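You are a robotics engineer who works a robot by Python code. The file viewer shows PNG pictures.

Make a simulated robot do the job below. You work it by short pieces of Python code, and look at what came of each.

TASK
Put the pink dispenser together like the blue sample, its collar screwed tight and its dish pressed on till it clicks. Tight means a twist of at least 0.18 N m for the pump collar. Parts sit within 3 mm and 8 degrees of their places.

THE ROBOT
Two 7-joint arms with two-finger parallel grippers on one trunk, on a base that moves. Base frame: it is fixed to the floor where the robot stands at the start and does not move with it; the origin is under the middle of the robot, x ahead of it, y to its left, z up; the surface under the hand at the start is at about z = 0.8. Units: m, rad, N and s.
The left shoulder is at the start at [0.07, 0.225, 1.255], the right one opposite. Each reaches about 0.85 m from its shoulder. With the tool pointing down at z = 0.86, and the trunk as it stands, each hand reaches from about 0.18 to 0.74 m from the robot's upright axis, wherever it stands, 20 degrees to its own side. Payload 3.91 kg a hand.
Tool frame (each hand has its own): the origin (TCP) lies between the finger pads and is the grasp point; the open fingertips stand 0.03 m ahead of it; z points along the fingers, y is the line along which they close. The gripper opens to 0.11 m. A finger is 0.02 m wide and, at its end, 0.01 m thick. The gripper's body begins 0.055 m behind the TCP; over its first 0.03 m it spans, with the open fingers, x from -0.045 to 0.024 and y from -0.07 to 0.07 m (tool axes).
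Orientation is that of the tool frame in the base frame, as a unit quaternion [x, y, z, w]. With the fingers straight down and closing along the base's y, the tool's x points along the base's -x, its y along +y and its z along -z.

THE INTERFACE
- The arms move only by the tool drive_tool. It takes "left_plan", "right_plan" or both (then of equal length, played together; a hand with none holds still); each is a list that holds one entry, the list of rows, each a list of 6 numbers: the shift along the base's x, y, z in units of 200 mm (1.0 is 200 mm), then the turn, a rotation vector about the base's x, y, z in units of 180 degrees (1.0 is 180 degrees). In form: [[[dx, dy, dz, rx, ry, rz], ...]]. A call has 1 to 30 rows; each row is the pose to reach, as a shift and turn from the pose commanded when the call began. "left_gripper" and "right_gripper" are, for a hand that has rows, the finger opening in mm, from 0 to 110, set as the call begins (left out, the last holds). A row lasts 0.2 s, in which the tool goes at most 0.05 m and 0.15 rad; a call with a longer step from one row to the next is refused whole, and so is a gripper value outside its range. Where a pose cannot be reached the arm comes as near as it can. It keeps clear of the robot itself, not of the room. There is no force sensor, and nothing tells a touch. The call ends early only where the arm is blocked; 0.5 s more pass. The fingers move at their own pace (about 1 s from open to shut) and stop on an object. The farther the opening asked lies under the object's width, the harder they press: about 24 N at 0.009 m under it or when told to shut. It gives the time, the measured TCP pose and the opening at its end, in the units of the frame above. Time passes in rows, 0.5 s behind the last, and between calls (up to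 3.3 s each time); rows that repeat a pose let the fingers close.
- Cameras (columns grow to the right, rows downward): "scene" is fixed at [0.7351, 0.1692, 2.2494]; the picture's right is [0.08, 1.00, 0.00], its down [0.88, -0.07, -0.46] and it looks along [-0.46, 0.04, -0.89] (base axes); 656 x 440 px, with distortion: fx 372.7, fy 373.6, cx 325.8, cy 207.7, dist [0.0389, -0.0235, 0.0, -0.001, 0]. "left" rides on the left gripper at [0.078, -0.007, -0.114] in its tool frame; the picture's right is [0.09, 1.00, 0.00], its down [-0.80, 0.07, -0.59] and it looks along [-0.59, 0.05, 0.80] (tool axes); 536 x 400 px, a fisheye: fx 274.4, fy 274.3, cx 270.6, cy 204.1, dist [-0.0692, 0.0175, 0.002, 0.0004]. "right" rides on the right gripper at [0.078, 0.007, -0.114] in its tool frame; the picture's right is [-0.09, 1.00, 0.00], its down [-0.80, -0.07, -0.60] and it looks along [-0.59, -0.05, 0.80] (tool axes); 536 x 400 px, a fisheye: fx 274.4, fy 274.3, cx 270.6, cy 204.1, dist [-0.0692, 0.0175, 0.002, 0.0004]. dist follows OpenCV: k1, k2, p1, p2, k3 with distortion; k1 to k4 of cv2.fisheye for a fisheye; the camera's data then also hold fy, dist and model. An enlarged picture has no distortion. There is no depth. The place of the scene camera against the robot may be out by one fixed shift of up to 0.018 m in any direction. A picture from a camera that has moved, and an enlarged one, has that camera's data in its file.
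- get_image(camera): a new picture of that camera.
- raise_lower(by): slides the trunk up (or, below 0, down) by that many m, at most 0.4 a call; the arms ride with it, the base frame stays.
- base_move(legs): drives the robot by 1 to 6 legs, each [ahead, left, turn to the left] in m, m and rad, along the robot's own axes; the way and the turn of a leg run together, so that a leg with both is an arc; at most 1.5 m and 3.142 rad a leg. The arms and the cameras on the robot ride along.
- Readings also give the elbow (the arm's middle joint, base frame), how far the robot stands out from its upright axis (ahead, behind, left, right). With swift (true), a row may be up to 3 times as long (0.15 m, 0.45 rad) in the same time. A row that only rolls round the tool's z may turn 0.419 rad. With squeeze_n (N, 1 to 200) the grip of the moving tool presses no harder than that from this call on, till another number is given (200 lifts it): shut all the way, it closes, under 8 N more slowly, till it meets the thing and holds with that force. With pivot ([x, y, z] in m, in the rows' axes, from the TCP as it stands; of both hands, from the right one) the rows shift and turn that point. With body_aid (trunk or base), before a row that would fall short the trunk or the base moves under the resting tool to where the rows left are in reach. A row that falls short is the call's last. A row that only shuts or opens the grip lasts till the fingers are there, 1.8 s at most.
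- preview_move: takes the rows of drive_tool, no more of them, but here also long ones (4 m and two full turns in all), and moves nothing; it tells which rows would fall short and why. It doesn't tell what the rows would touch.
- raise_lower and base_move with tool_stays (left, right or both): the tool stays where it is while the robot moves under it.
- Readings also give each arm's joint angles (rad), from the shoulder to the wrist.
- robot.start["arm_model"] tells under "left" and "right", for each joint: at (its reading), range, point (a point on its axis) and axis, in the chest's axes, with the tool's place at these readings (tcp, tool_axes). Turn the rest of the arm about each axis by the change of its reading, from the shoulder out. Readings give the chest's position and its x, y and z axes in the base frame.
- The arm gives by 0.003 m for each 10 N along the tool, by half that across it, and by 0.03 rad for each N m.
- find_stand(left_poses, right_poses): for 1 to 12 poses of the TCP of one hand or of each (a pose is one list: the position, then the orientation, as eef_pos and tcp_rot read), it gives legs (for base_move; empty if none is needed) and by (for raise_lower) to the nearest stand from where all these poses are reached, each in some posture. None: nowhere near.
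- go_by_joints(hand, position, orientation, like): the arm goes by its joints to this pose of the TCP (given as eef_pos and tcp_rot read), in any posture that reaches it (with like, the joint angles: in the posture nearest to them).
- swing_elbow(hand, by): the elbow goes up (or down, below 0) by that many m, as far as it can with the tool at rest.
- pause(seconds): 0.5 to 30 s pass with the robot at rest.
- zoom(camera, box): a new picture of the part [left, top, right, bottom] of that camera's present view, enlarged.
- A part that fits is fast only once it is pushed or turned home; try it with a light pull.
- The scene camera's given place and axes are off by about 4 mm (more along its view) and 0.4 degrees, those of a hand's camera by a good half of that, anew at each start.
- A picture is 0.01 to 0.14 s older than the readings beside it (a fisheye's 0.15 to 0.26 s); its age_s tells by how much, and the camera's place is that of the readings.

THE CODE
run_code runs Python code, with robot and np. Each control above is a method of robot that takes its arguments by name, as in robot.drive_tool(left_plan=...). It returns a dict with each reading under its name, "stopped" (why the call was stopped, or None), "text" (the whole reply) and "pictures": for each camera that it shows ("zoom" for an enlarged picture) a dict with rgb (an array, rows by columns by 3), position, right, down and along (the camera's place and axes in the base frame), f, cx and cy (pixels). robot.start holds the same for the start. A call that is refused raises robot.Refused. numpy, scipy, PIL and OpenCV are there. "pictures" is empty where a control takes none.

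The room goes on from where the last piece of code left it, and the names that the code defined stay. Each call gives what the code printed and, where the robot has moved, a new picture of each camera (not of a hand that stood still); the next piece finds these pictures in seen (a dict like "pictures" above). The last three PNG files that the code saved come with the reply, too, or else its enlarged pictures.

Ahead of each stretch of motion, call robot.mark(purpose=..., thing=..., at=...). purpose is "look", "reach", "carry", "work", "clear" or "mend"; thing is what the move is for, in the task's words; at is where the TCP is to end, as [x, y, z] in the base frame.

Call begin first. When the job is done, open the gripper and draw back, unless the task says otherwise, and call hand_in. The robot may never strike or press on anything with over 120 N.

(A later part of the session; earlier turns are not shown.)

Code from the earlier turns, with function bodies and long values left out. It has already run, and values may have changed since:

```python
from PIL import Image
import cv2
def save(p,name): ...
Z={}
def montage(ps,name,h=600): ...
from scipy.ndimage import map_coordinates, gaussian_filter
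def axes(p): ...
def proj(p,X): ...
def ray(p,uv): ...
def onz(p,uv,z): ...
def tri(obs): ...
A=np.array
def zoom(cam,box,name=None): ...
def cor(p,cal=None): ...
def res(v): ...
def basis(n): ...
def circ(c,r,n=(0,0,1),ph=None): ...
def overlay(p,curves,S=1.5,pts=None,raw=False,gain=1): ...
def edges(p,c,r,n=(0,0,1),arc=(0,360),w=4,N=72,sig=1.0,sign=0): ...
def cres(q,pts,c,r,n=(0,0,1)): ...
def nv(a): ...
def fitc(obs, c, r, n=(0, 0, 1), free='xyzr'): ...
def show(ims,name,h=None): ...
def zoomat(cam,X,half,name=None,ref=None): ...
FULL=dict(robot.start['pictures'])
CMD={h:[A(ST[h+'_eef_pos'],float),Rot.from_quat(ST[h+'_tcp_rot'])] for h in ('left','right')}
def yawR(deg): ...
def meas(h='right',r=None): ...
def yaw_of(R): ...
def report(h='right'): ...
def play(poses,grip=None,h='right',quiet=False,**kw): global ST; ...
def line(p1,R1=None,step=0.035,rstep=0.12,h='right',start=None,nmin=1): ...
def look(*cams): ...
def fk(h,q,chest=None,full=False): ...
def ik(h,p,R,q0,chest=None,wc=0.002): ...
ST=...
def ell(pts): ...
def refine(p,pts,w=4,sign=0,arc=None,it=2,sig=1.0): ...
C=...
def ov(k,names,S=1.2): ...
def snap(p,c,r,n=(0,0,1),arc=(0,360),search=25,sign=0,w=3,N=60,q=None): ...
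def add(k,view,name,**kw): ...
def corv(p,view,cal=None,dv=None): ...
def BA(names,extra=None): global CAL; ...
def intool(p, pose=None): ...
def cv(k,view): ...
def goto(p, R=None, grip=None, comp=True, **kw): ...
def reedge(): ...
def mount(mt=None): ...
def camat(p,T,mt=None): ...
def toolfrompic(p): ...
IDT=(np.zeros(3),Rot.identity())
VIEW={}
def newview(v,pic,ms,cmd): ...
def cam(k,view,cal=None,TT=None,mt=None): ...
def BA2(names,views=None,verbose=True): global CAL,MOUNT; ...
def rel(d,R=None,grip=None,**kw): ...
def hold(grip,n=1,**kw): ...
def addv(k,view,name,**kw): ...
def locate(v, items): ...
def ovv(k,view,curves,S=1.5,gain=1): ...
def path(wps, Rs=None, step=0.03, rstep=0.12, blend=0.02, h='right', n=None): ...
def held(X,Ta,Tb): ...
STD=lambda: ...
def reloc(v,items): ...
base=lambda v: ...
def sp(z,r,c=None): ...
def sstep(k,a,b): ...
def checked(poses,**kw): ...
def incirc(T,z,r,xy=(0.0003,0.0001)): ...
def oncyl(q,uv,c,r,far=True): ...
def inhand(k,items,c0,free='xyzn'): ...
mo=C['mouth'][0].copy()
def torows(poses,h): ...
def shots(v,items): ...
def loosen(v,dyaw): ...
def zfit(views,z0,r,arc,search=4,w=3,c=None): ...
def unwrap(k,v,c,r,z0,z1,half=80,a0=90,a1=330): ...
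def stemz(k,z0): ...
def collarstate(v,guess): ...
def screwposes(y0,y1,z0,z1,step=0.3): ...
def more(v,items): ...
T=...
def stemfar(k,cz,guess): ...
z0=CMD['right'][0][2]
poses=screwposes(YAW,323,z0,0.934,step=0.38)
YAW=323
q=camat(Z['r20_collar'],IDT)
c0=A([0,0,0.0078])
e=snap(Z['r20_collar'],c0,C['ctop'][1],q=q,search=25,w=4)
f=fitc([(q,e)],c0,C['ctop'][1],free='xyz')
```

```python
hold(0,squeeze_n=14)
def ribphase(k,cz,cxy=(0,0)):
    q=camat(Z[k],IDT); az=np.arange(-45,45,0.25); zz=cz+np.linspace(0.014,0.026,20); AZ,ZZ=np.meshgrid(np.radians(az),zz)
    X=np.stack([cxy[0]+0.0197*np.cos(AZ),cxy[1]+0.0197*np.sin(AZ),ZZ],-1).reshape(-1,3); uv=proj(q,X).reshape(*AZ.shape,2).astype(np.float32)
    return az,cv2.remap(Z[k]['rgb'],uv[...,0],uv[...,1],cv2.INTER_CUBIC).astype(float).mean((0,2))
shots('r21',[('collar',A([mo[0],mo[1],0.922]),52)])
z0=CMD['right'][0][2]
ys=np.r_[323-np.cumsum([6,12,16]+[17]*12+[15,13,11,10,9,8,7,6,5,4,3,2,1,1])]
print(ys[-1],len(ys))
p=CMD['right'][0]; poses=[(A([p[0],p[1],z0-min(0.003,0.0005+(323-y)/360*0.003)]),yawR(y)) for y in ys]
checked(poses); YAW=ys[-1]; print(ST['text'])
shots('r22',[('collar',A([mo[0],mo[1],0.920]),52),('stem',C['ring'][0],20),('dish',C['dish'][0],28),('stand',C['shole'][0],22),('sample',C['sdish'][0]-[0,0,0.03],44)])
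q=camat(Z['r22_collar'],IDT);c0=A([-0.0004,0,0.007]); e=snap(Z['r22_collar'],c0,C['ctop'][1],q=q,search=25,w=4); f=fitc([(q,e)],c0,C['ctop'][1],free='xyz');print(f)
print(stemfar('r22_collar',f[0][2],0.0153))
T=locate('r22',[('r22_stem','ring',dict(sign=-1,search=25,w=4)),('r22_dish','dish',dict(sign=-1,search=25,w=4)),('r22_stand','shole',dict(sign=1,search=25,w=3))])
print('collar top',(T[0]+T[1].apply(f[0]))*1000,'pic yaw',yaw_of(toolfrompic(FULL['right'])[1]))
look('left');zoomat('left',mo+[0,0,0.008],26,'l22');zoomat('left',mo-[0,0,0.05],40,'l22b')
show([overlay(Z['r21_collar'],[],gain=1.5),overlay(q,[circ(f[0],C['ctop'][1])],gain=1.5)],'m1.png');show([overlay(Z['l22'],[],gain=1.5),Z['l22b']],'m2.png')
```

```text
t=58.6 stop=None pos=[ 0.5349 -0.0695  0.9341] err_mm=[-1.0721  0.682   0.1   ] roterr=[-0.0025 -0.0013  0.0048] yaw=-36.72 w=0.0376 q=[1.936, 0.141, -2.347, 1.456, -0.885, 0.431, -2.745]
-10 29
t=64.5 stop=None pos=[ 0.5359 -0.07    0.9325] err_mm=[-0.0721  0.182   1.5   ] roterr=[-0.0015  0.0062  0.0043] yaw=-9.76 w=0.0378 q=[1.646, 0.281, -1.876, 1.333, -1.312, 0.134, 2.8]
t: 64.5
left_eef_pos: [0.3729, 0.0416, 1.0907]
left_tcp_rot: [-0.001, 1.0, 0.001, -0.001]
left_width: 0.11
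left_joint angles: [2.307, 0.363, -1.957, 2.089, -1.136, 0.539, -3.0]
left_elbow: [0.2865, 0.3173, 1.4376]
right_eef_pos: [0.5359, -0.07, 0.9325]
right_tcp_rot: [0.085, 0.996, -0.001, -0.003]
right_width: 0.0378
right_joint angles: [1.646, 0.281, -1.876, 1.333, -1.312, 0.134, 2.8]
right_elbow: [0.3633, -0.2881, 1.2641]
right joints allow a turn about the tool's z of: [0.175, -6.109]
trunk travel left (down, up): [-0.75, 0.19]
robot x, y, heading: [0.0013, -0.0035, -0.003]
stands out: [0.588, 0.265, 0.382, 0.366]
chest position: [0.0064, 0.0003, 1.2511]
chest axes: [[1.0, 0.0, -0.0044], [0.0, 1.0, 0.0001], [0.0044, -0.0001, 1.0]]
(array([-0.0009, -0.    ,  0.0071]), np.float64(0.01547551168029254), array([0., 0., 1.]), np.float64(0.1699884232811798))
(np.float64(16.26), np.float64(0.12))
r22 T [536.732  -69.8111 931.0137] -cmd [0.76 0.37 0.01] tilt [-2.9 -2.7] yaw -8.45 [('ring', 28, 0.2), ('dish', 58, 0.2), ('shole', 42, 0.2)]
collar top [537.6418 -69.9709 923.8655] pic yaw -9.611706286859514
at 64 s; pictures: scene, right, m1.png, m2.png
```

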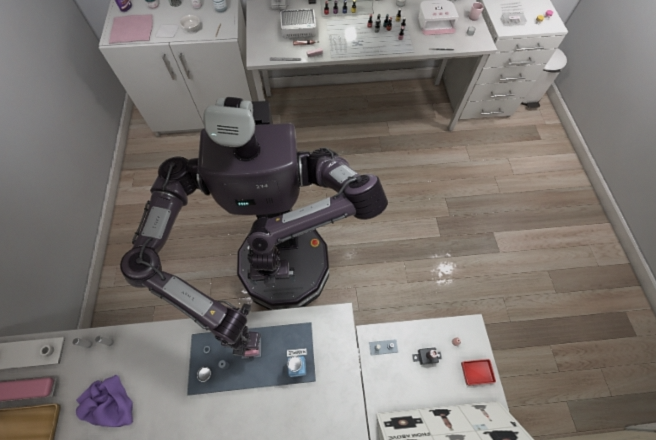

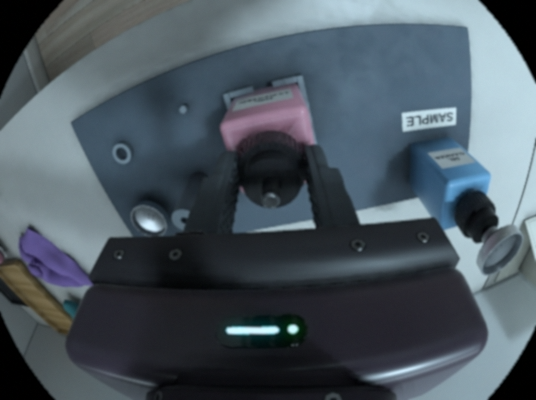

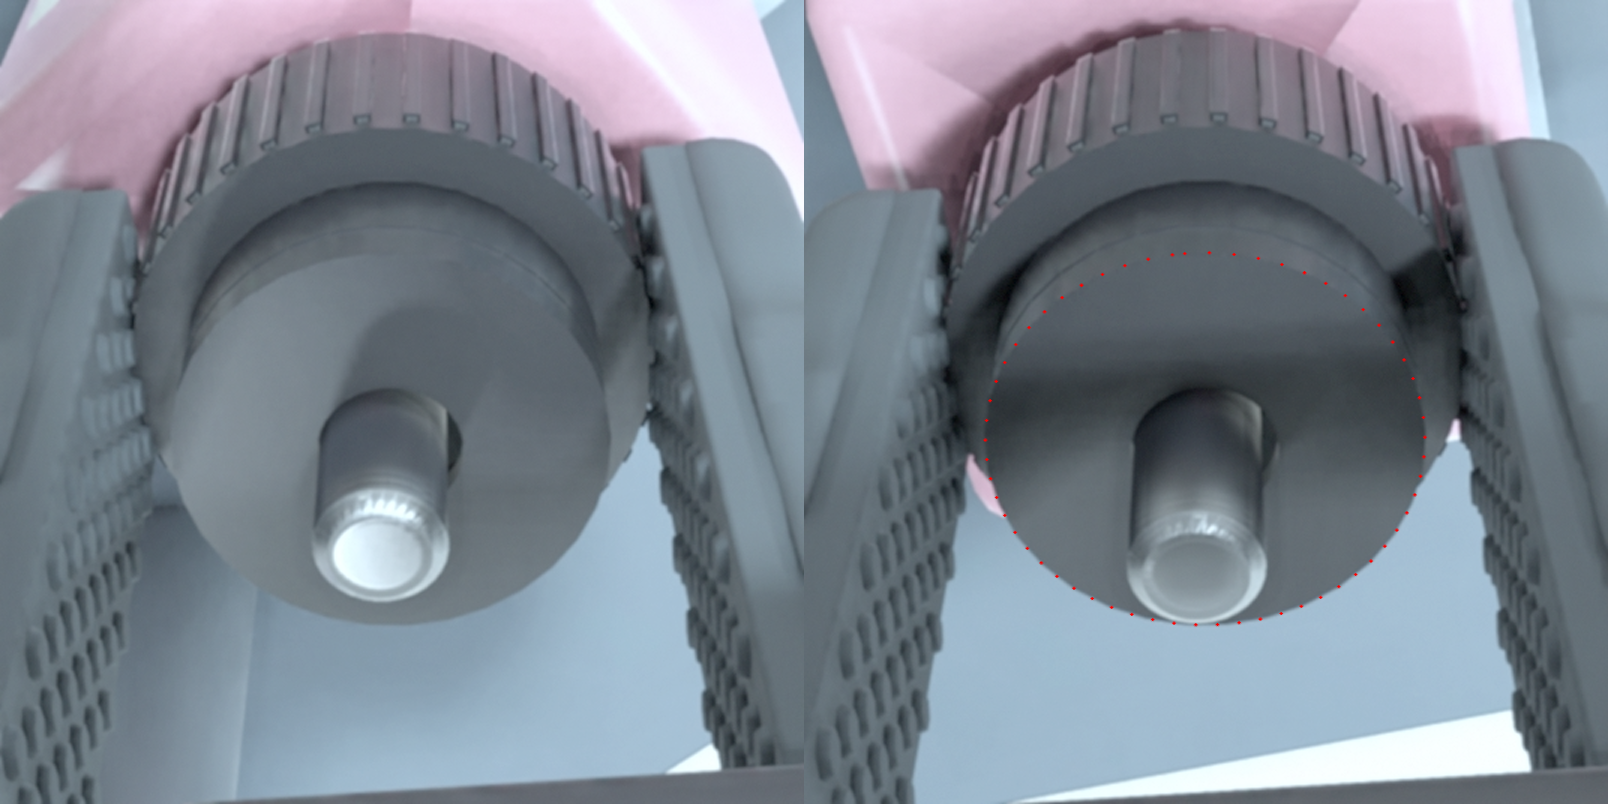

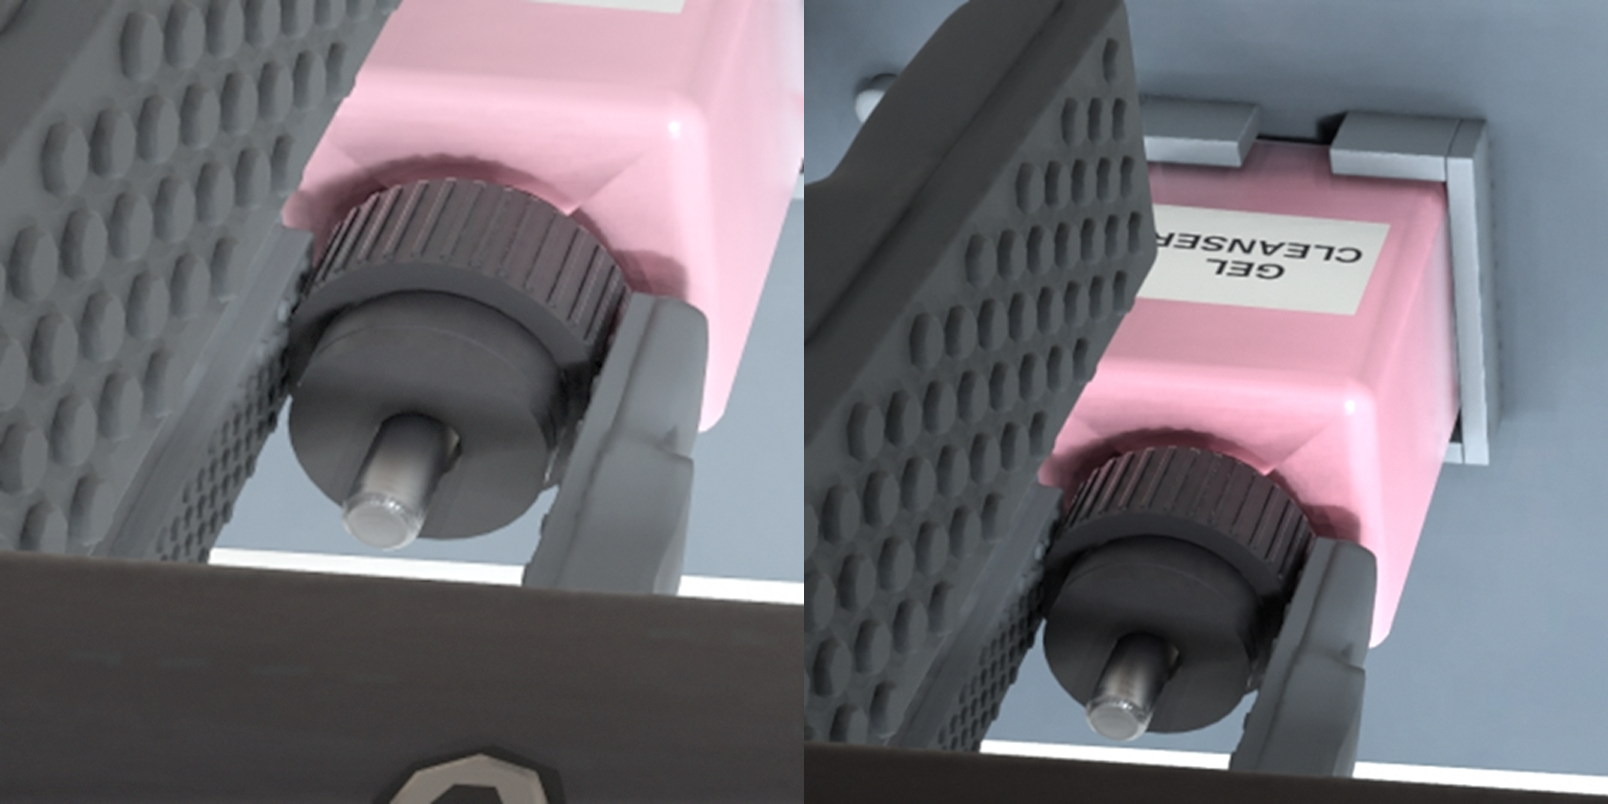

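```python
def LM(v): return [(v+'_stem','ring',dict(sign=-1,search=25,w=4)),(v+'_dish','dish',dict(sign=-1,search=25,w=4)),(v+'_stand','shole',dict(sign=1,search=25,w=3))]
T=reloc('r22',LM('r22'));T=reloc('r22',LM('r22'))
T=reloc('r19',LM('r19'));T=reloc('r19',LM('r19'))
def ribs(k,c):
    az,pr=ribphase(k,c[2],c[:2]); pr=pr-gaussian_filter(pr,25); best=None
    return az,pr
def ctop(k,g=0.007):
    q=camat(Z[k],IDT);c0=A([-0.0004,0,g]); e=snap(Z[k],c0,C['ctop'][1],q=q,search=25,w=4); return fitc([(q,e)],c0,C['ctop'][1],free='xyz')[0]
def ribstrip(k):
    c=ctop(k); q=camat(Z[k],IDT); az=np.arange(-40,40,0.05); zz=c[2]+np.linspace(0.010,0.020,120); AZ,ZZ=np.meshgrid(np.radians(az),zz)
    X=np.stack([c[0]+0.0197*np.cos(AZ),c[1]+0.0197*np.sin(AZ),ZZ],-1).reshape(-1,3); uv=proj(q,X).reshape(*AZ.shape,2).astype(np.float32)
    im=cv2.remap(Z[k]['rgb'],uv[...,0],uv[...,1],cv2.INTER_CUBIC); im=(255*(im/255.)**0.55).astype(np.uint8)
    for a in range(-40,40,5): im[:12,int((a+40)/0.05)]=(255,255,0)
    return im
p=CMD['right'][0]
play([(p,yawR(y)) for y in (-12,-14,-15.5,-16,-16.1)]); YAW=-16.1; print(ST['text'])
shots('r23',[('collar',A([mo[0],mo[1],0.920]),52),('stem',C['ring'][0],20),('dish',C['dish'][0],28),('stand',C['shole'][0],22)])
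T=reloc('r23',LM('r23'));T=reloc('r23',LM('r23'))
print('pic yaw',yaw_of(toolfrompic(FULL['right'])[1]),'collar top',(T[0]+T[1].apply(ctop('r23_collar')))*1000)
Image.fromarray(np.vstack([ribstrip(k) for k in ('r21_collar','r22_collar','r23_collar')])).save('m1.png')
show([ovv('r23_stem','r23',['ring']),ovv('r23_dish','r23',['dish']),ovv('r23_stand','r23',['shole'])],'m2.png',600)
```

```text
r22 T [536.8916 -69.9057 930.8338] -cmd [ 0.92  0.28 -0.17] tilt [-3.4 -2.9] yaw -8.46 [('ring', 60, 0.2), ('dish', 56, 0.1), ('shole', 42, 0.2)]
r22 T [536.8973 -69.9079 930.8403] -cmd [ 0.93  0.27 -0.16] tilt [-3.4 -2.9] yaw -8.46 [('ring', 60, 0.2), ('dish', 56, 0.2), ('shole', 42, 0.2)]
r19 T [536.3752 -69.8986 937.7021] -cmd [0.4  0.28 6.7 ] tilt [ 1.1 -2.9] yaw -0.27 [('ring', 60, 0.2), ('dish', 60, 0.2), ('shole', 60, 0.2)]
r19 T [536.3817 -69.899  937.6939] -cmd [0.41 0.28 6.69] tilt [ 1.1 -3. ] yaw -0.27 [('ring', 60, 0.2), ('dish', 60, 0.2), ('shole', 60, 0.2)]
t=65.7 stop=None pos=[ 0.5361 -0.0701  0.9308] err_mm=[ 0.1279  0.082  -0.2   ] roterr=[-0.0023 -0.0017  0.004 ] yaw=-15.87 w=0.0378 q=[1.634, 0.29, -1.855, 1.339, -1.325, 0.115, 2.901]
t: 65.7
left_eef_pos: [0.373, 0.0418, 1.0907]
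left_tcp_rot: [-0.001, 1.0, 0.001, -0.001]
left_width: 0.11
left_joint angles: [2.307, 0.363, -1.957, 2.091, -1.136, 0.539, -3.0]
left_elbow: [0.2897, 0.3126, 1.4382]
right_eef_pos: [0.5361, -0.0701, 0.9308]
right_tcp_rot: [0.138, 0.99, -0.001, 0.001]
right_width: 0.0378
right_joint angles: [1.634, 0.29, -1.855, 1.339, -1.325, 0.115, 2.901]
right_elbow: [0.3632, -0.2942, 1.2653]
right joints allow a turn about the tool's z of: [0.175, -6.283]
trunk travel left (down, up): [-0.75, 0.19]
robot x, y, heading: [0.0013, -0.0035, -0.003]
stands out: [0.587, 0.265, 0.383, 0.367]
chest position: [0.0066, 0.0005, 1.2511]
chest axes: [[1.0, 0.0, -0.0046], [0.0, 1.0, -0.0001], [0.0046, 0.0001, 1.0]]
r23 T [530.2416 -72.2977 927.1639] -cmd [-5.73 -2.12 -3.84] tilt [31.5 -5.5] yaw -14.5 [('ring', 60, 0.8), ('dish', 32, 1.5), ('shole', 25, 1.5)]
r23 T [528.0037 -75.3769 927.8982] -cmd [-7.97 -5.19 -3.1 ] tilt [42.9  9.8] yaw -13.99 [('ring', 60, 1.8), ('dish', 33, 2.7), ('shole', 25, 2.7)]
pic yaw -15.712189369491755 collar top [529.0918 -75.5084 920.9349]
at 66 s; pictures: scene, right, m1.png, m2.png
```

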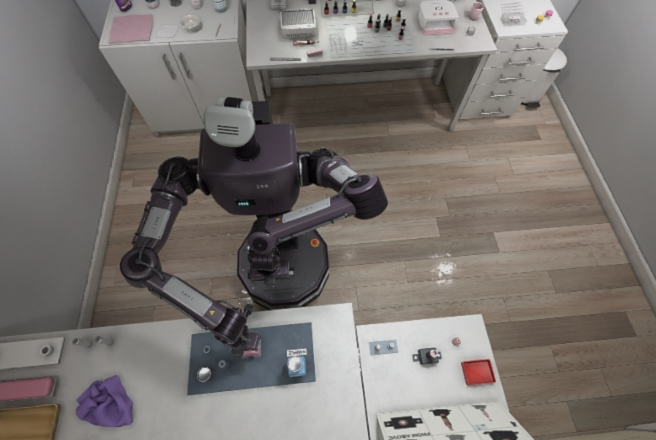

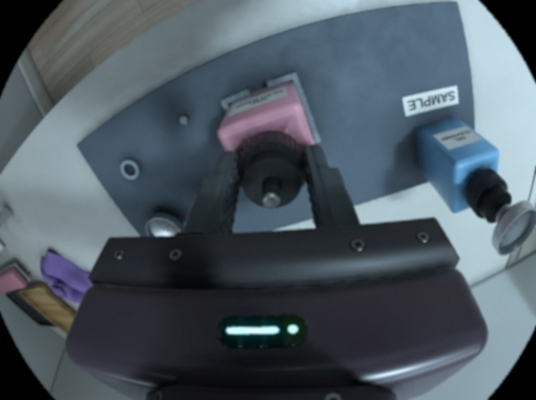

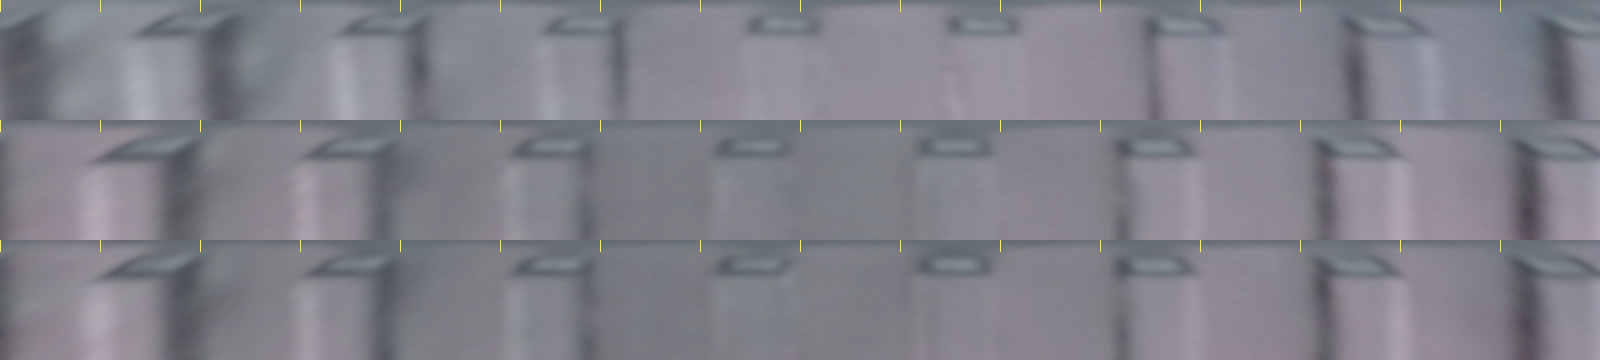

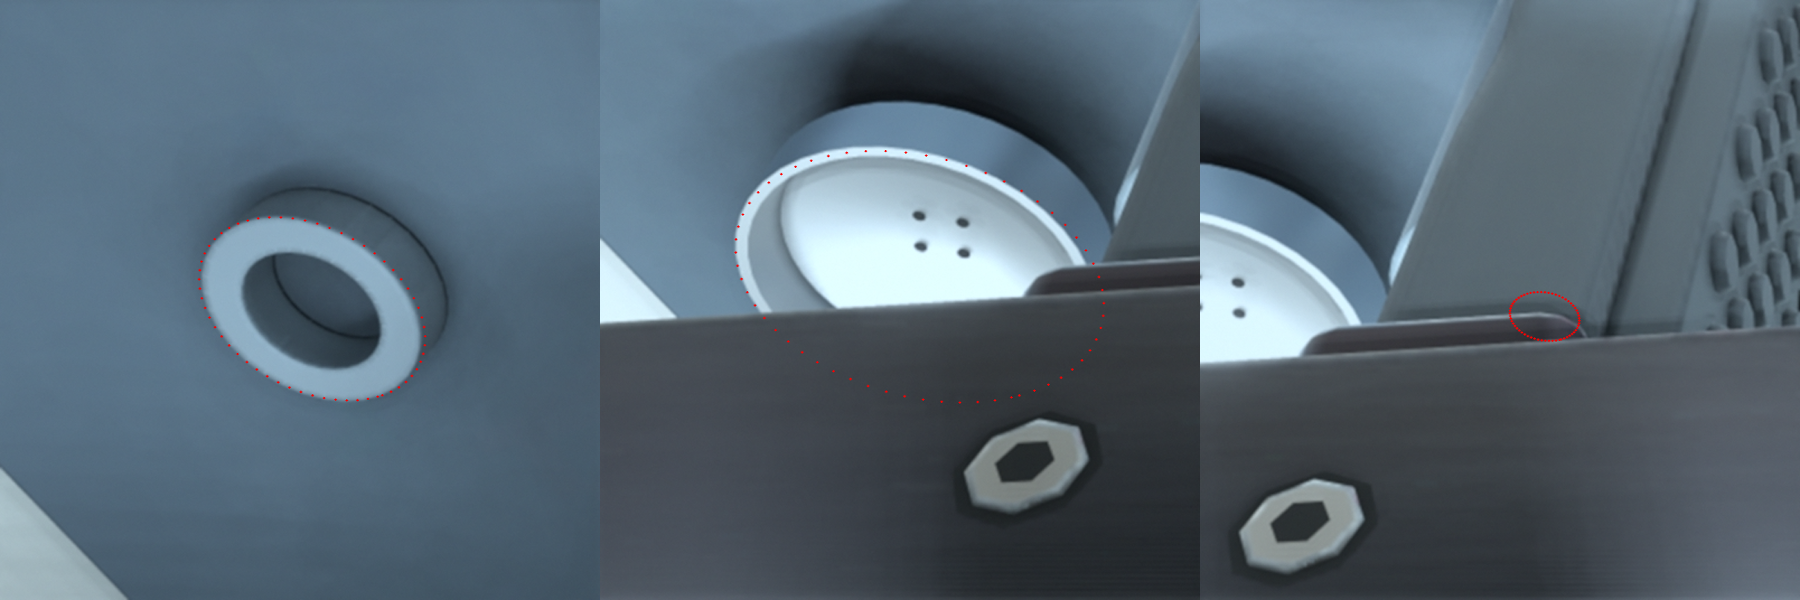

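```python
more('r23',[('sample',C['sdish'][0]-[0,0,0.01],40),('peg',C['peg'][0],18)])
VIEW['r23']['T']=VIEW['r23']['T0']; loosen('r23',1.0)
it=[('r23_stem','ring',dict(sign=-1,search=25,w=4)),('r23_dish','dish',dict(sign=-1,search=20,w=3,arc=(150,290))),('r23_sample','sdish',dict(search=20,w=3))]
T=reloc('r23',it);T=reloc('r23',[(a,b,{**c,'search':4}) for a,b,c in it])
show([ovv('r23_stem','r23',['ring']),ovv('r23_dish','r23',['dish']),ovv('r23_sample','r23',['sdish'])],'m2.png',600)
print('collar top',(T[0]+T[1].apply(ctop('r23_collar')))*1000)
for v,y in (('r20',-37),):
    print(v,proj(cam('r20_stem','r20'),C['ring'][0]))
    T=reloc('r20',[('r20_stem','ring',dict(sign=-1,search=40,w=4))]);T=reloc('r20',[('r20_stem','ring',dict(sign=-1,search=10,w=4))])
```

```text
r23 T [534.9869 -70.6204 930.8692] -cmd [-0.99 -0.44 -0.13] tilt [ 7.2 -0.1] yaw -15.51 [('ring', 60, 0.3), ('dish', 50, 0.2), ('sdish', 45, 0.9)]
r23 T [535.1593 -70.6832 930.8776] -cmd [-0.81 -0.5  -0.12] tilt [6.6 0.2] yaw -15.54 [('ring', 60, 0.3), ('dish', 50, 0.2), ('sdish', 44, 0.6)]
collar top [535.9879 -70.9038 923.8809]
r20 [[276.156  267.3542]]
r20 T [530.6099 -70.0725 933.3698] -cmd [-5.36  0.11  2.37] tilt [-2.  -2.5] yaw -37.01 [('ring', 48, 0.1)]
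r20 T [530.6143 -70.0421 933.4037] -cmd [-5.36  0.14  2.4 ] tilt [-2.  -2.5] yaw -37.01 [('ring', 49, 0.1)]
at 66 s; pictures: m2.png
```

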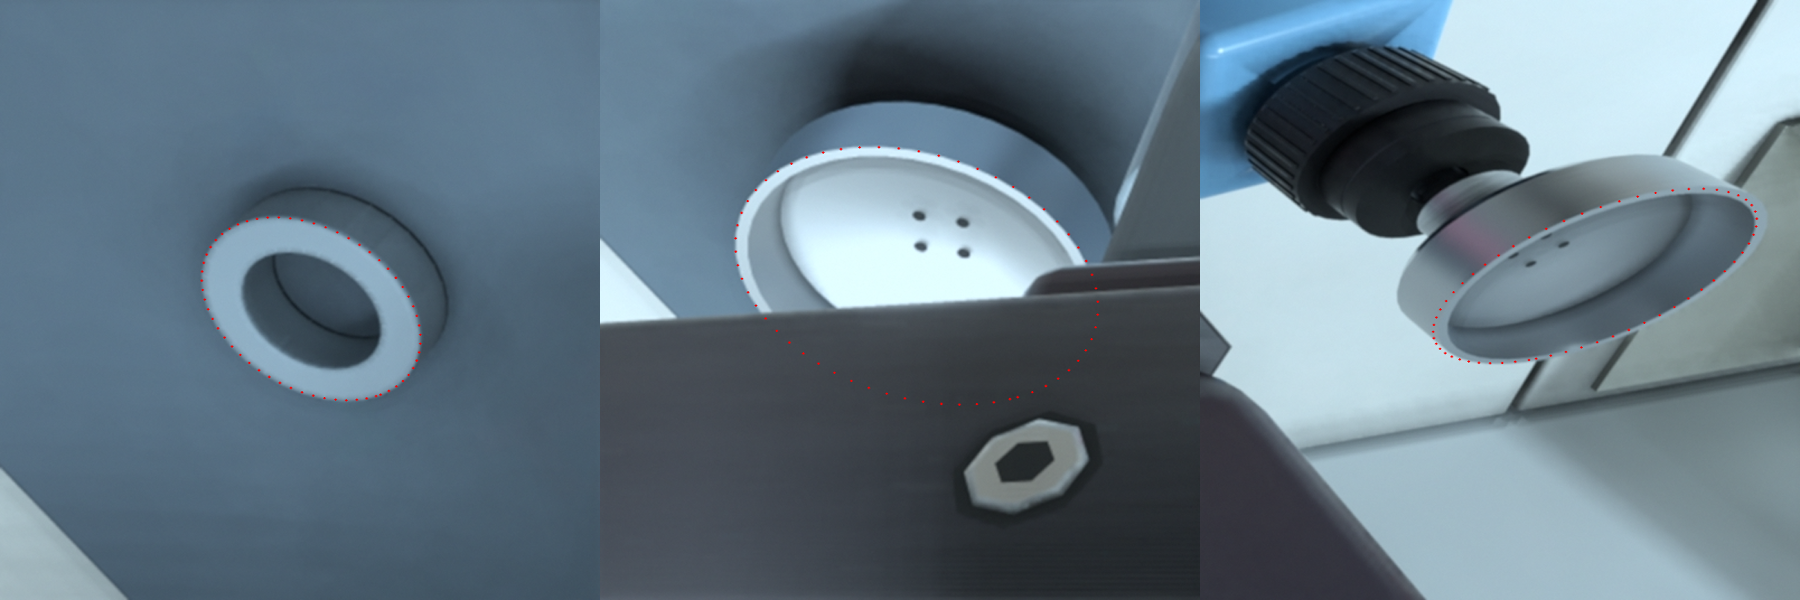

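```python
robot.mark(purpose='work',thing='pump collar',at=[float(mo[0]),float(mo[1]),0.931])
hold(48)
p=CMD['right'][0]+[0.0004,0,0]
play([(p,yawR(y)) for y in (-8,8,26,39,44,45)]); YAW=45
hold(0,squeeze_n=14); y_free=yaw_of(meas()[1])
shots('r24',[('collar',A([mo[0],mo[1],0.920]),52)])
look('left');zoomat('left',mo+[0,0,0.004],22,'l24')
play([(p,yawR(y)) for y in (42,37,32,27,22,18,14,11,10.1,10)]); YAW=10
shots('r25',[('collar',A([mo[0],mo[1],0.920]),52),('stem',C['ring'][0],20),('dish',C['dish'][0],28),('stand',C['shole'][0],22)])
look('left');zoomat('left',mo+[0,0,0.004],22,'l25')
T=reloc('r25',LM('r25'));T=reloc('r25',LM('r25'))
print('pic yaw',yaw_of(toolfrompic(FULL['right'])[1]),'collar top',(T[0]+T[1].apply(ctop('r25_collar')))*1000)
Image.fromarray(np.vstack([ribstrip(k) for k in ('r24_collar','r25_collar')])).save('m1.png')
show([overlay(Z['l24'],[],gain=1.6),overlay(Z['l25'],[],gain=1.6)],'m2.png')
```

```text
t=66.4 stop=None pos=[ 0.5365 -0.0702  0.931 ] err_mm=[ 0.5279 -0.018   0.    ] roterr=[-0.0017  0.0023 -0.0039] yaw=-16.33 w=0.0476 q=[1.632, 0.288, -1.854, 1.333, -1.326, 0.115, 2.908]
t=67.9 stop=None pos=[ 0.5366 -0.0699  0.9305] err_mm=[ 0.2279  0.282  -0.5   ] roterr=[-0.0018 -0.0008  0.0031] yaw=45.18 w=0.0476 q=[1.747, 0.25, -2.037, 1.379, -1.187, 0.239, 1.918]
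t=69.0 stop=None pos=[ 0.5375 -0.0707  0.9307] err_mm=[ 1.1279 -0.518  -0.3   ] roterr=[-0.0026  0.0011  0.005 ] yaw=45.28 w=0.0379 q=[1.747, 0.251, -2.037, 1.377, -1.187, 0.241, 1.915]
t=71.1 stop=None pos=[ 0.5356 -0.071   0.9305] err_mm=[-0.7721 -0.818  -0.5   ] roterr=[ 0.0018  0.0022 -0.0003] yaw=9.98 w=0.0379 q=[1.66, 0.279, -1.918, 1.346, -1.271, 0.152, 2.47]
r25 T [537.1356 -70.673  930.619 ] -cmd [ 0.76 -0.49 -0.38] tilt [-2.6  0.1] yaw 10.53 [('ring', 60, 0.2), ('dish', 60, 0.2), ('shole', 60, 0.1)]
r25 T [537.1227 -70.6722 930.6297] -cmd [ 0.75 -0.49 -0.37] tilt [-2.5  0.2] yaw 10.53 [('ring', 60, 0.2), ('dish', 60, 0.2), ('shole', 60, 0.2)]
pic yaw 10.059064952015921 collar top [536.1663 -70.8692 923.6416]
at 71 s; pictures: scene, right, m1.png, m2.png
```

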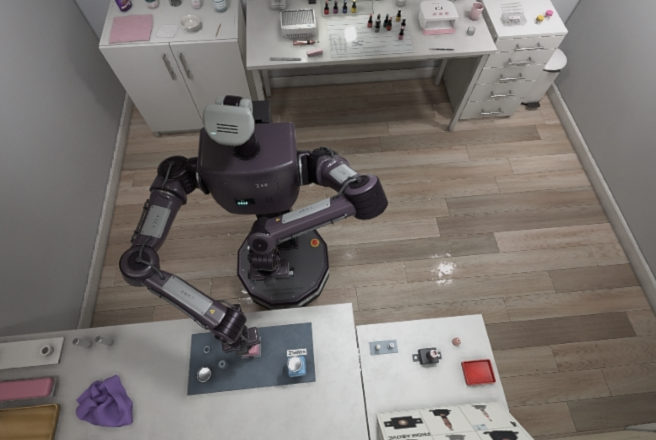

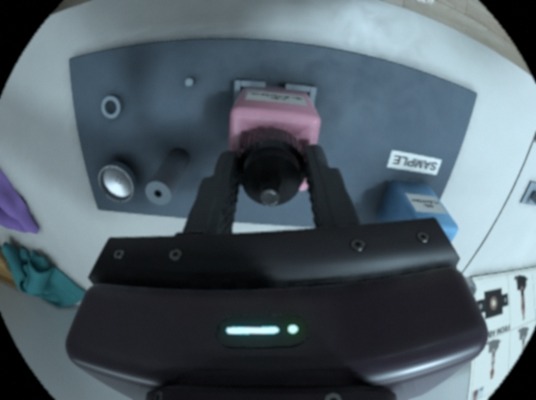

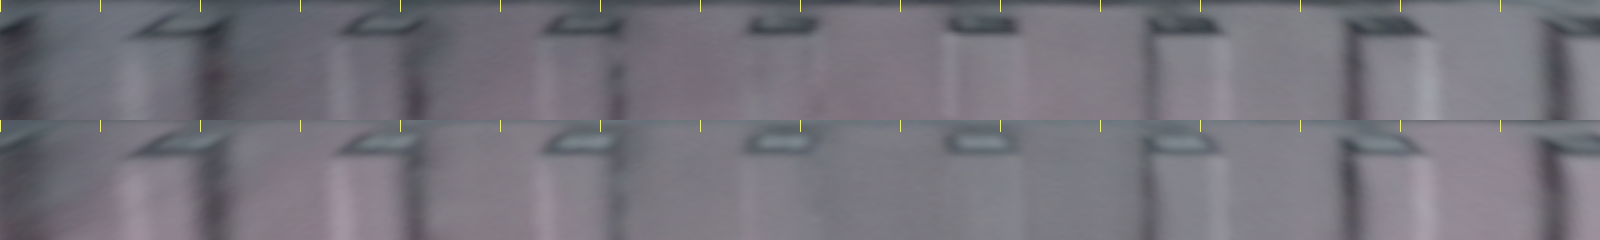

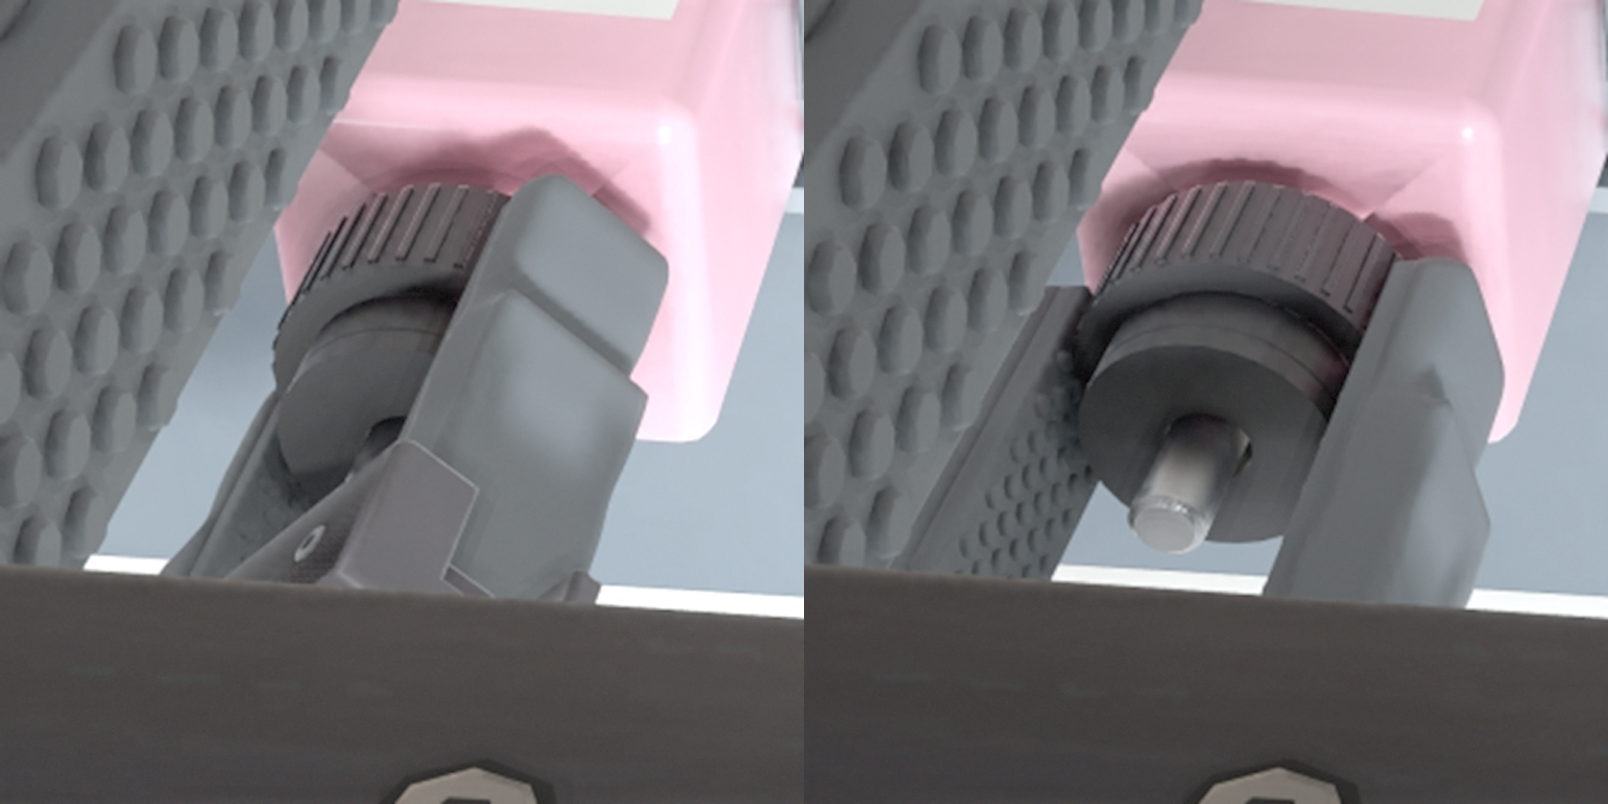

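```python
play([(p-[0,0,0.0003],yawR(y)) for y in (7,2,-3,-8,-12,-14.3,-14.9,-15)]); YAW=-15
shots('r26',[('collar',A([mo[0],mo[1],0.920]),52),('stem',C['ring'][0],20),('dish',C['dish'][0],28),('sample',C['sdish'][0]-[0,0,0.01],40)])
look('left');zoomat('left',mo+[0,0,0.004],22,'l26')
it=[('r26_stem','ring',dict(sign=-1,search=25,w=4)),('r26_dish','dish',dict(sign=-1,search=20,w=3,arc=(150,290))),('r26_sample','sdish',dict(search=20,w=3))]
T=reloc('r26',it);T=reloc('r26',[(a,b,{**c,'search':4}) for a,b,c in it])
print('pic yaw',yaw_of(toolfrompic(FULL['right'])[1]),'collar top',(T[0]+T[1].apply(ctop('r26_collar')))*1000)
Image.fromarray(np.vstack([ribstrip(k) for k in ('r24_collar','r25_collar','r26_collar')])).save('m1.png')
show([overlay(Z['l25'],[],gain=1.6),overlay(Z['l26'],[],gain=1.6)],'m2.png')
```

```text
t=72.9 stop=None pos=[ 0.5366 -0.07    0.9312] err_mm=[0.2279 0.182  0.5   ] roterr=[-0.0042 -0.0015 -0.0011] yaw=-15.06 w=0.0379 q=[1.651, 0.286, -1.874, 1.346, -1.312, 0.131, 2.899]
r26 T [537.2038 -70.0914 930.3108] -cmd [ 0.83  0.09 -0.39] tilt [ 0.1 -3.3] yaw -14.7 [('ring', 60, 0.2), ('dish', 53, 0.1), ('sdish', 40, 0.2)]
r26 T [537.2013 -70.0941 930.3118] -cmd [ 0.83  0.09 -0.39] tilt [ 0.1 -3.3] yaw -14.7 [('ring', 60, 0.2), ('dish', 53, 0.1), ('sdish', 38, 0.2)]
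pic yaw -14.986368220696853 collar top [536.3485 -69.8866 923.3791]
at 73 s; pictures: scene, right, m1.png, m2.png
```

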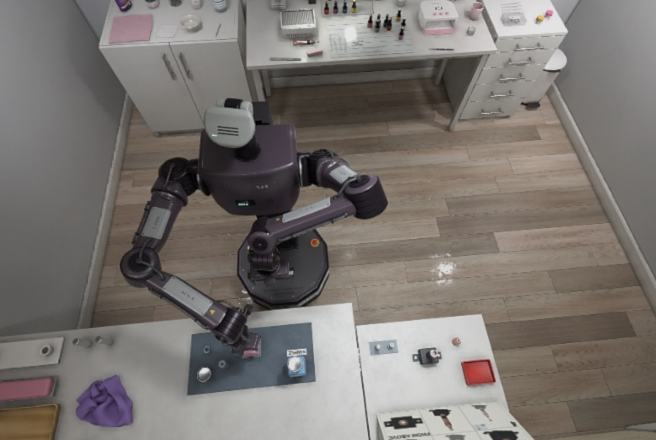

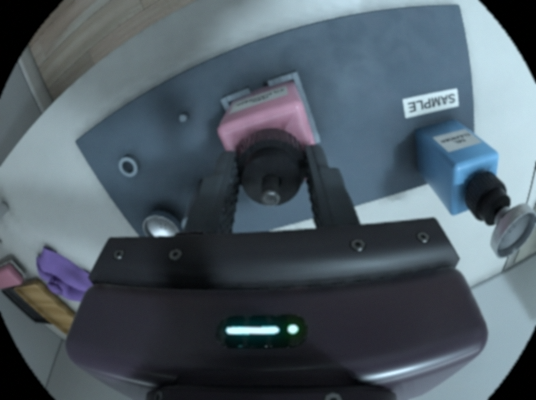

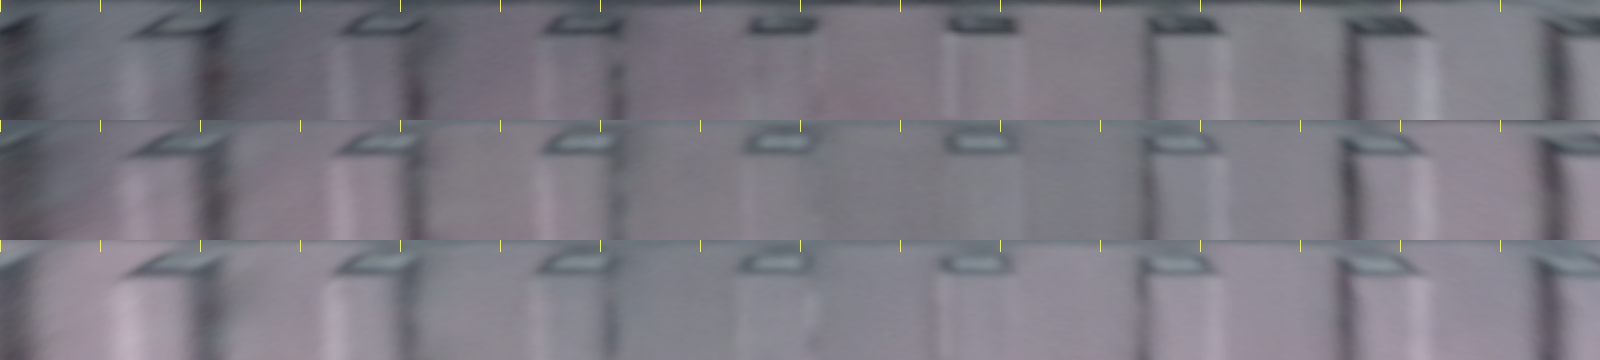

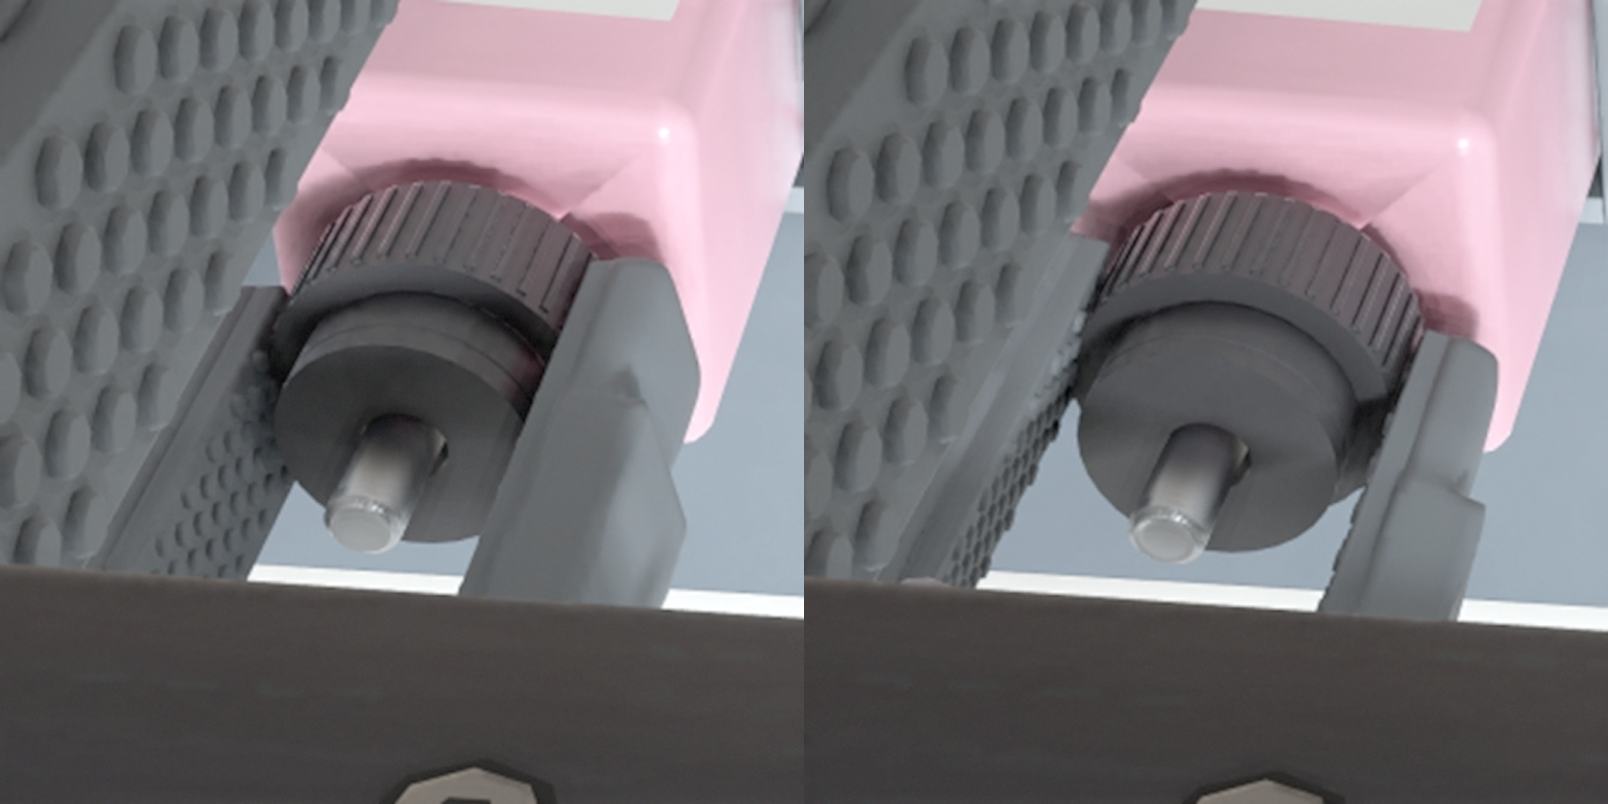

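```python
hold(48)
p=CMD['right'][0].copy()
play([(p,yawR(y)) for y in (-6,12,32,52,72,92,107,114,115)]); YAW=115
hold(0,squeeze_n=14)
shots('r27',[('collar',A([mo[0],mo[1],0.920]),52)])
ys=[112,105,97,89,81,73,65,57,49,41,33,25,18,13,10.5,10]
play([(p-[0,0,0.0005*(115-y)/105],yawR(y)) for y in ys]); YAW=10
shots('r28',[('collar',A([mo[0],mo[1],0.920]),52),('stem',C['ring'][0],20),('dish',C['dish'][0],28),('stand',C['shole'][0],22)])
look('left');zoomat('left',mo+[0,0,0.004],22,'l28')
T=reloc('r28',LM('r28'));T=reloc('r28',LM('r28'))
print('pic yaw',yaw_of(toolfrompic(FULL['right'])[1]),'collar top',(T[0]+T[1].apply(ctop('r28_collar')))*1000)
Image.fromarray(np.vstack([ribstrip(k) for k in ('r27_collar','r28_collar')])).save('m1.png')
show([overlay(Z['l25'],[],gain=1.6),overlay(Z['l28'],[],gain=1.6)],'m2.png')
```

```text
t=73.6 stop=None pos=[ 0.5366 -0.0697  0.9315] err_mm=[0.2279 0.482  0.8   ] roterr=[-0.0042 -0.0015 -0.0011] yaw=-15.06 w=0.0476 q=[1.651, 0.284, -1.874, 1.342, -1.312, 0.133, 2.897]
t=75.7 stop=None pos=[ 0.5366 -0.0703  0.9312] err_mm=[ 0.2279 -0.118   0.5   ] roterr=[-0.0012  0.0055  0.0012] yaw=115.07 w=0.0476 q=[1.859, 0.194, -2.215, 1.415, -1.031, 0.365, 0.794]
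t=76.6 stop=None pos=[ 0.5368 -0.07    0.9315] err_mm=[0.4279 0.182  0.8   ] roterr=[-0.004   0.0049  0.0028] yaw=115.16 w=0.0383 q=[1.861, 0.192, -2.215, 1.415, -1.031, 0.365, 0.794]
t=80.0 stop=None pos=[ 0.5365 -0.0701  0.931 ] err_mm=[0.1279 0.082  0.8   ] roterr=[-0.0023  0.0038  0.0077] yaw=10.44 w=0.0383 q=[1.682, 0.269, -1.939, 1.347, -1.265, 0.178, 2.473]
r28 T [536.8114 -70.1853 930.0684] -cmd [ 0.44 -0.   -0.13] tilt [-1.2 -2.4] yaw 11.08 [('ring', 60, 0.3), ('dish', 60, 0.2), ('shole', 60, 0.1)]
r28 T [536.8002 -70.1808 930.0744] -cmd [ 0.43  0.   -0.13] tilt [-1.2 -2.4] yaw 11.08 [('ring', 60, 0.2), ('dish', 60, 0.2), ('shole', 60, 0.1)]
pic yaw 10.535476682305996 collar top [536.8024 -70.1297 922.979 ]
at 80 s; pictures: scene, right, m1.png, m2.png
```

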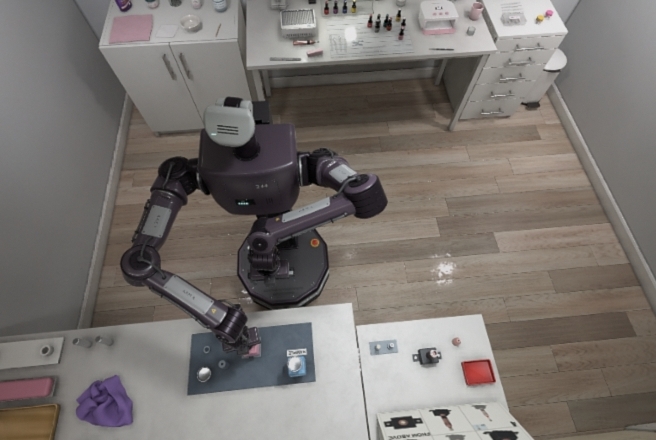

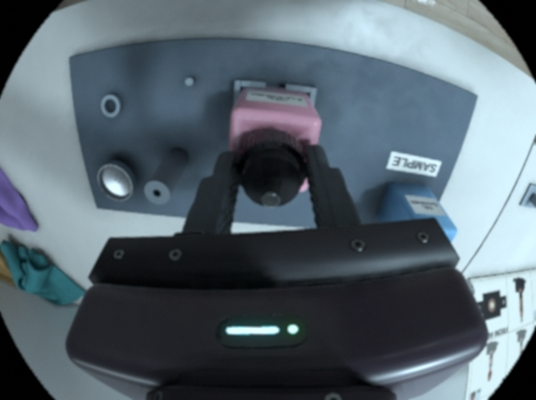

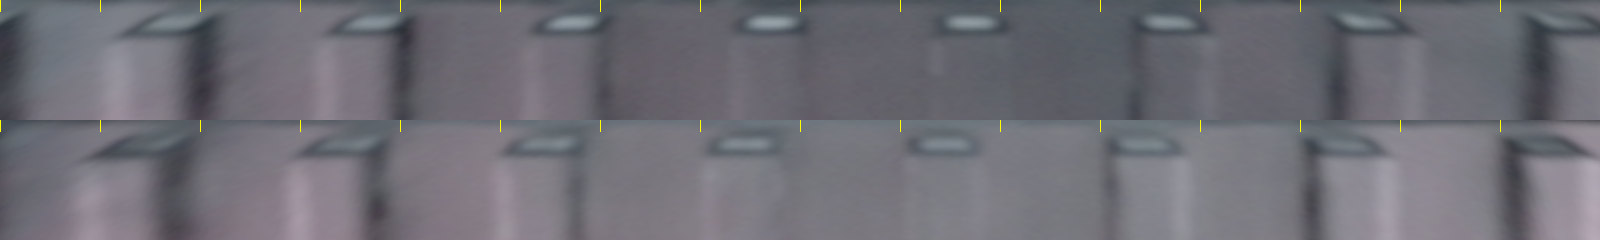

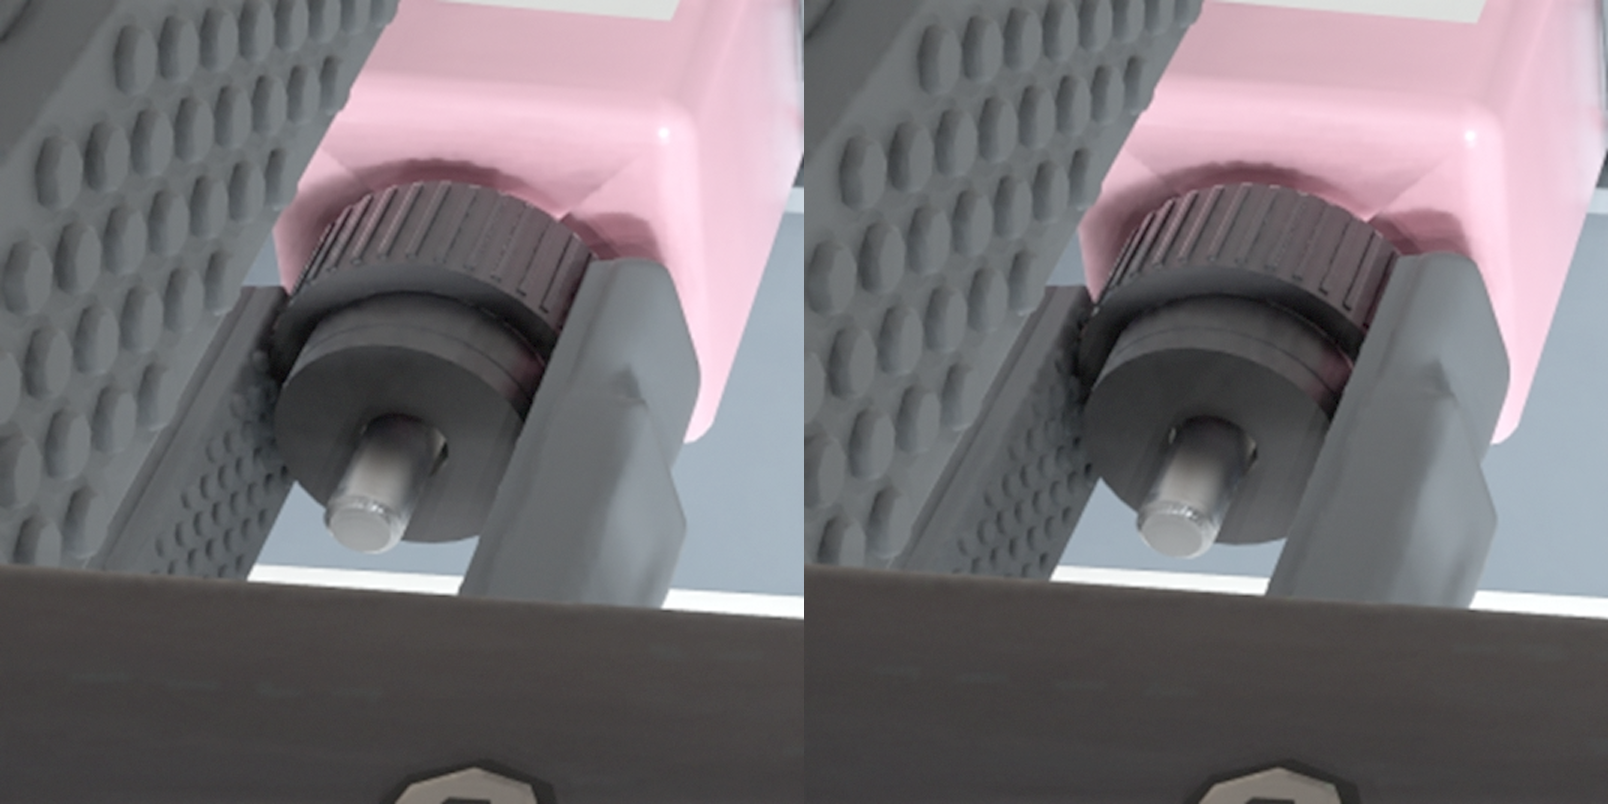

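```python
p=CMD['right'][0].copy()
play([(p,yawR(y)) for y in (8,4,0,-3,-4.6,-5)]); YAW=-5
shots('r29',[('collar',A([mo[0],mo[1],0.920]),52),('stem',C['ring'][0],20),('dish',C['dish'][0],28),('stand',C['shole'][0],22)])
look('left');zoomat('left',mo+[0,0,0.004],22,'l29')
T=reloc('r29',LM('r29'));T=reloc('r29',LM('r29'))
print('pic yaw',yaw_of(toolfrompic(FULL['right'])[1]),'collar top',(T[0]+T[1].apply(ctop('r29_collar')))*1000)
Image.fromarray(np.vstack([ribstrip(k) for k in ('r27_collar','r28_collar','r29_collar')])).save('m1.png')
show([overlay(Z['l28'],[],gain=1.6),overlay(Z['l29'],[],gain=1.6)],'m2.png')
```

```text
t=81.3 stop=None pos=[ 0.5366 -0.07    0.9311] err_mm=[0.2279 0.182  0.9   ] roterr=[-0.0018  0.0041  0.0192] yaw=-3.90 w=0.0379 q=[1.651, 0.281, -1.888, 1.337, -1.3, 0.141, 2.705]
r29 T [536.6774 -70.0739 930.2287] -cmd [0.31 0.11 0.03] tilt [-1.8 -1.2] yaw -3.03 [('ring', 60, 0.2), ('dish', 60, 0.2), ('shole', 60, 0.1)]
r29 T [536.6766 -70.0709 930.2388] -cmd [0.3  0.11 0.04] tilt [-1.9 -1.2] yaw -3.03 [('ring', 60, 0.2), ('dish', 60, 0.2), ('shole', 60, 0.1)]
pic yaw -3.920794439500316 collar top [536.5441 -70.1071 923.0694]
at 81 s; pictures: scene, right, m1.png, m2.png
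```

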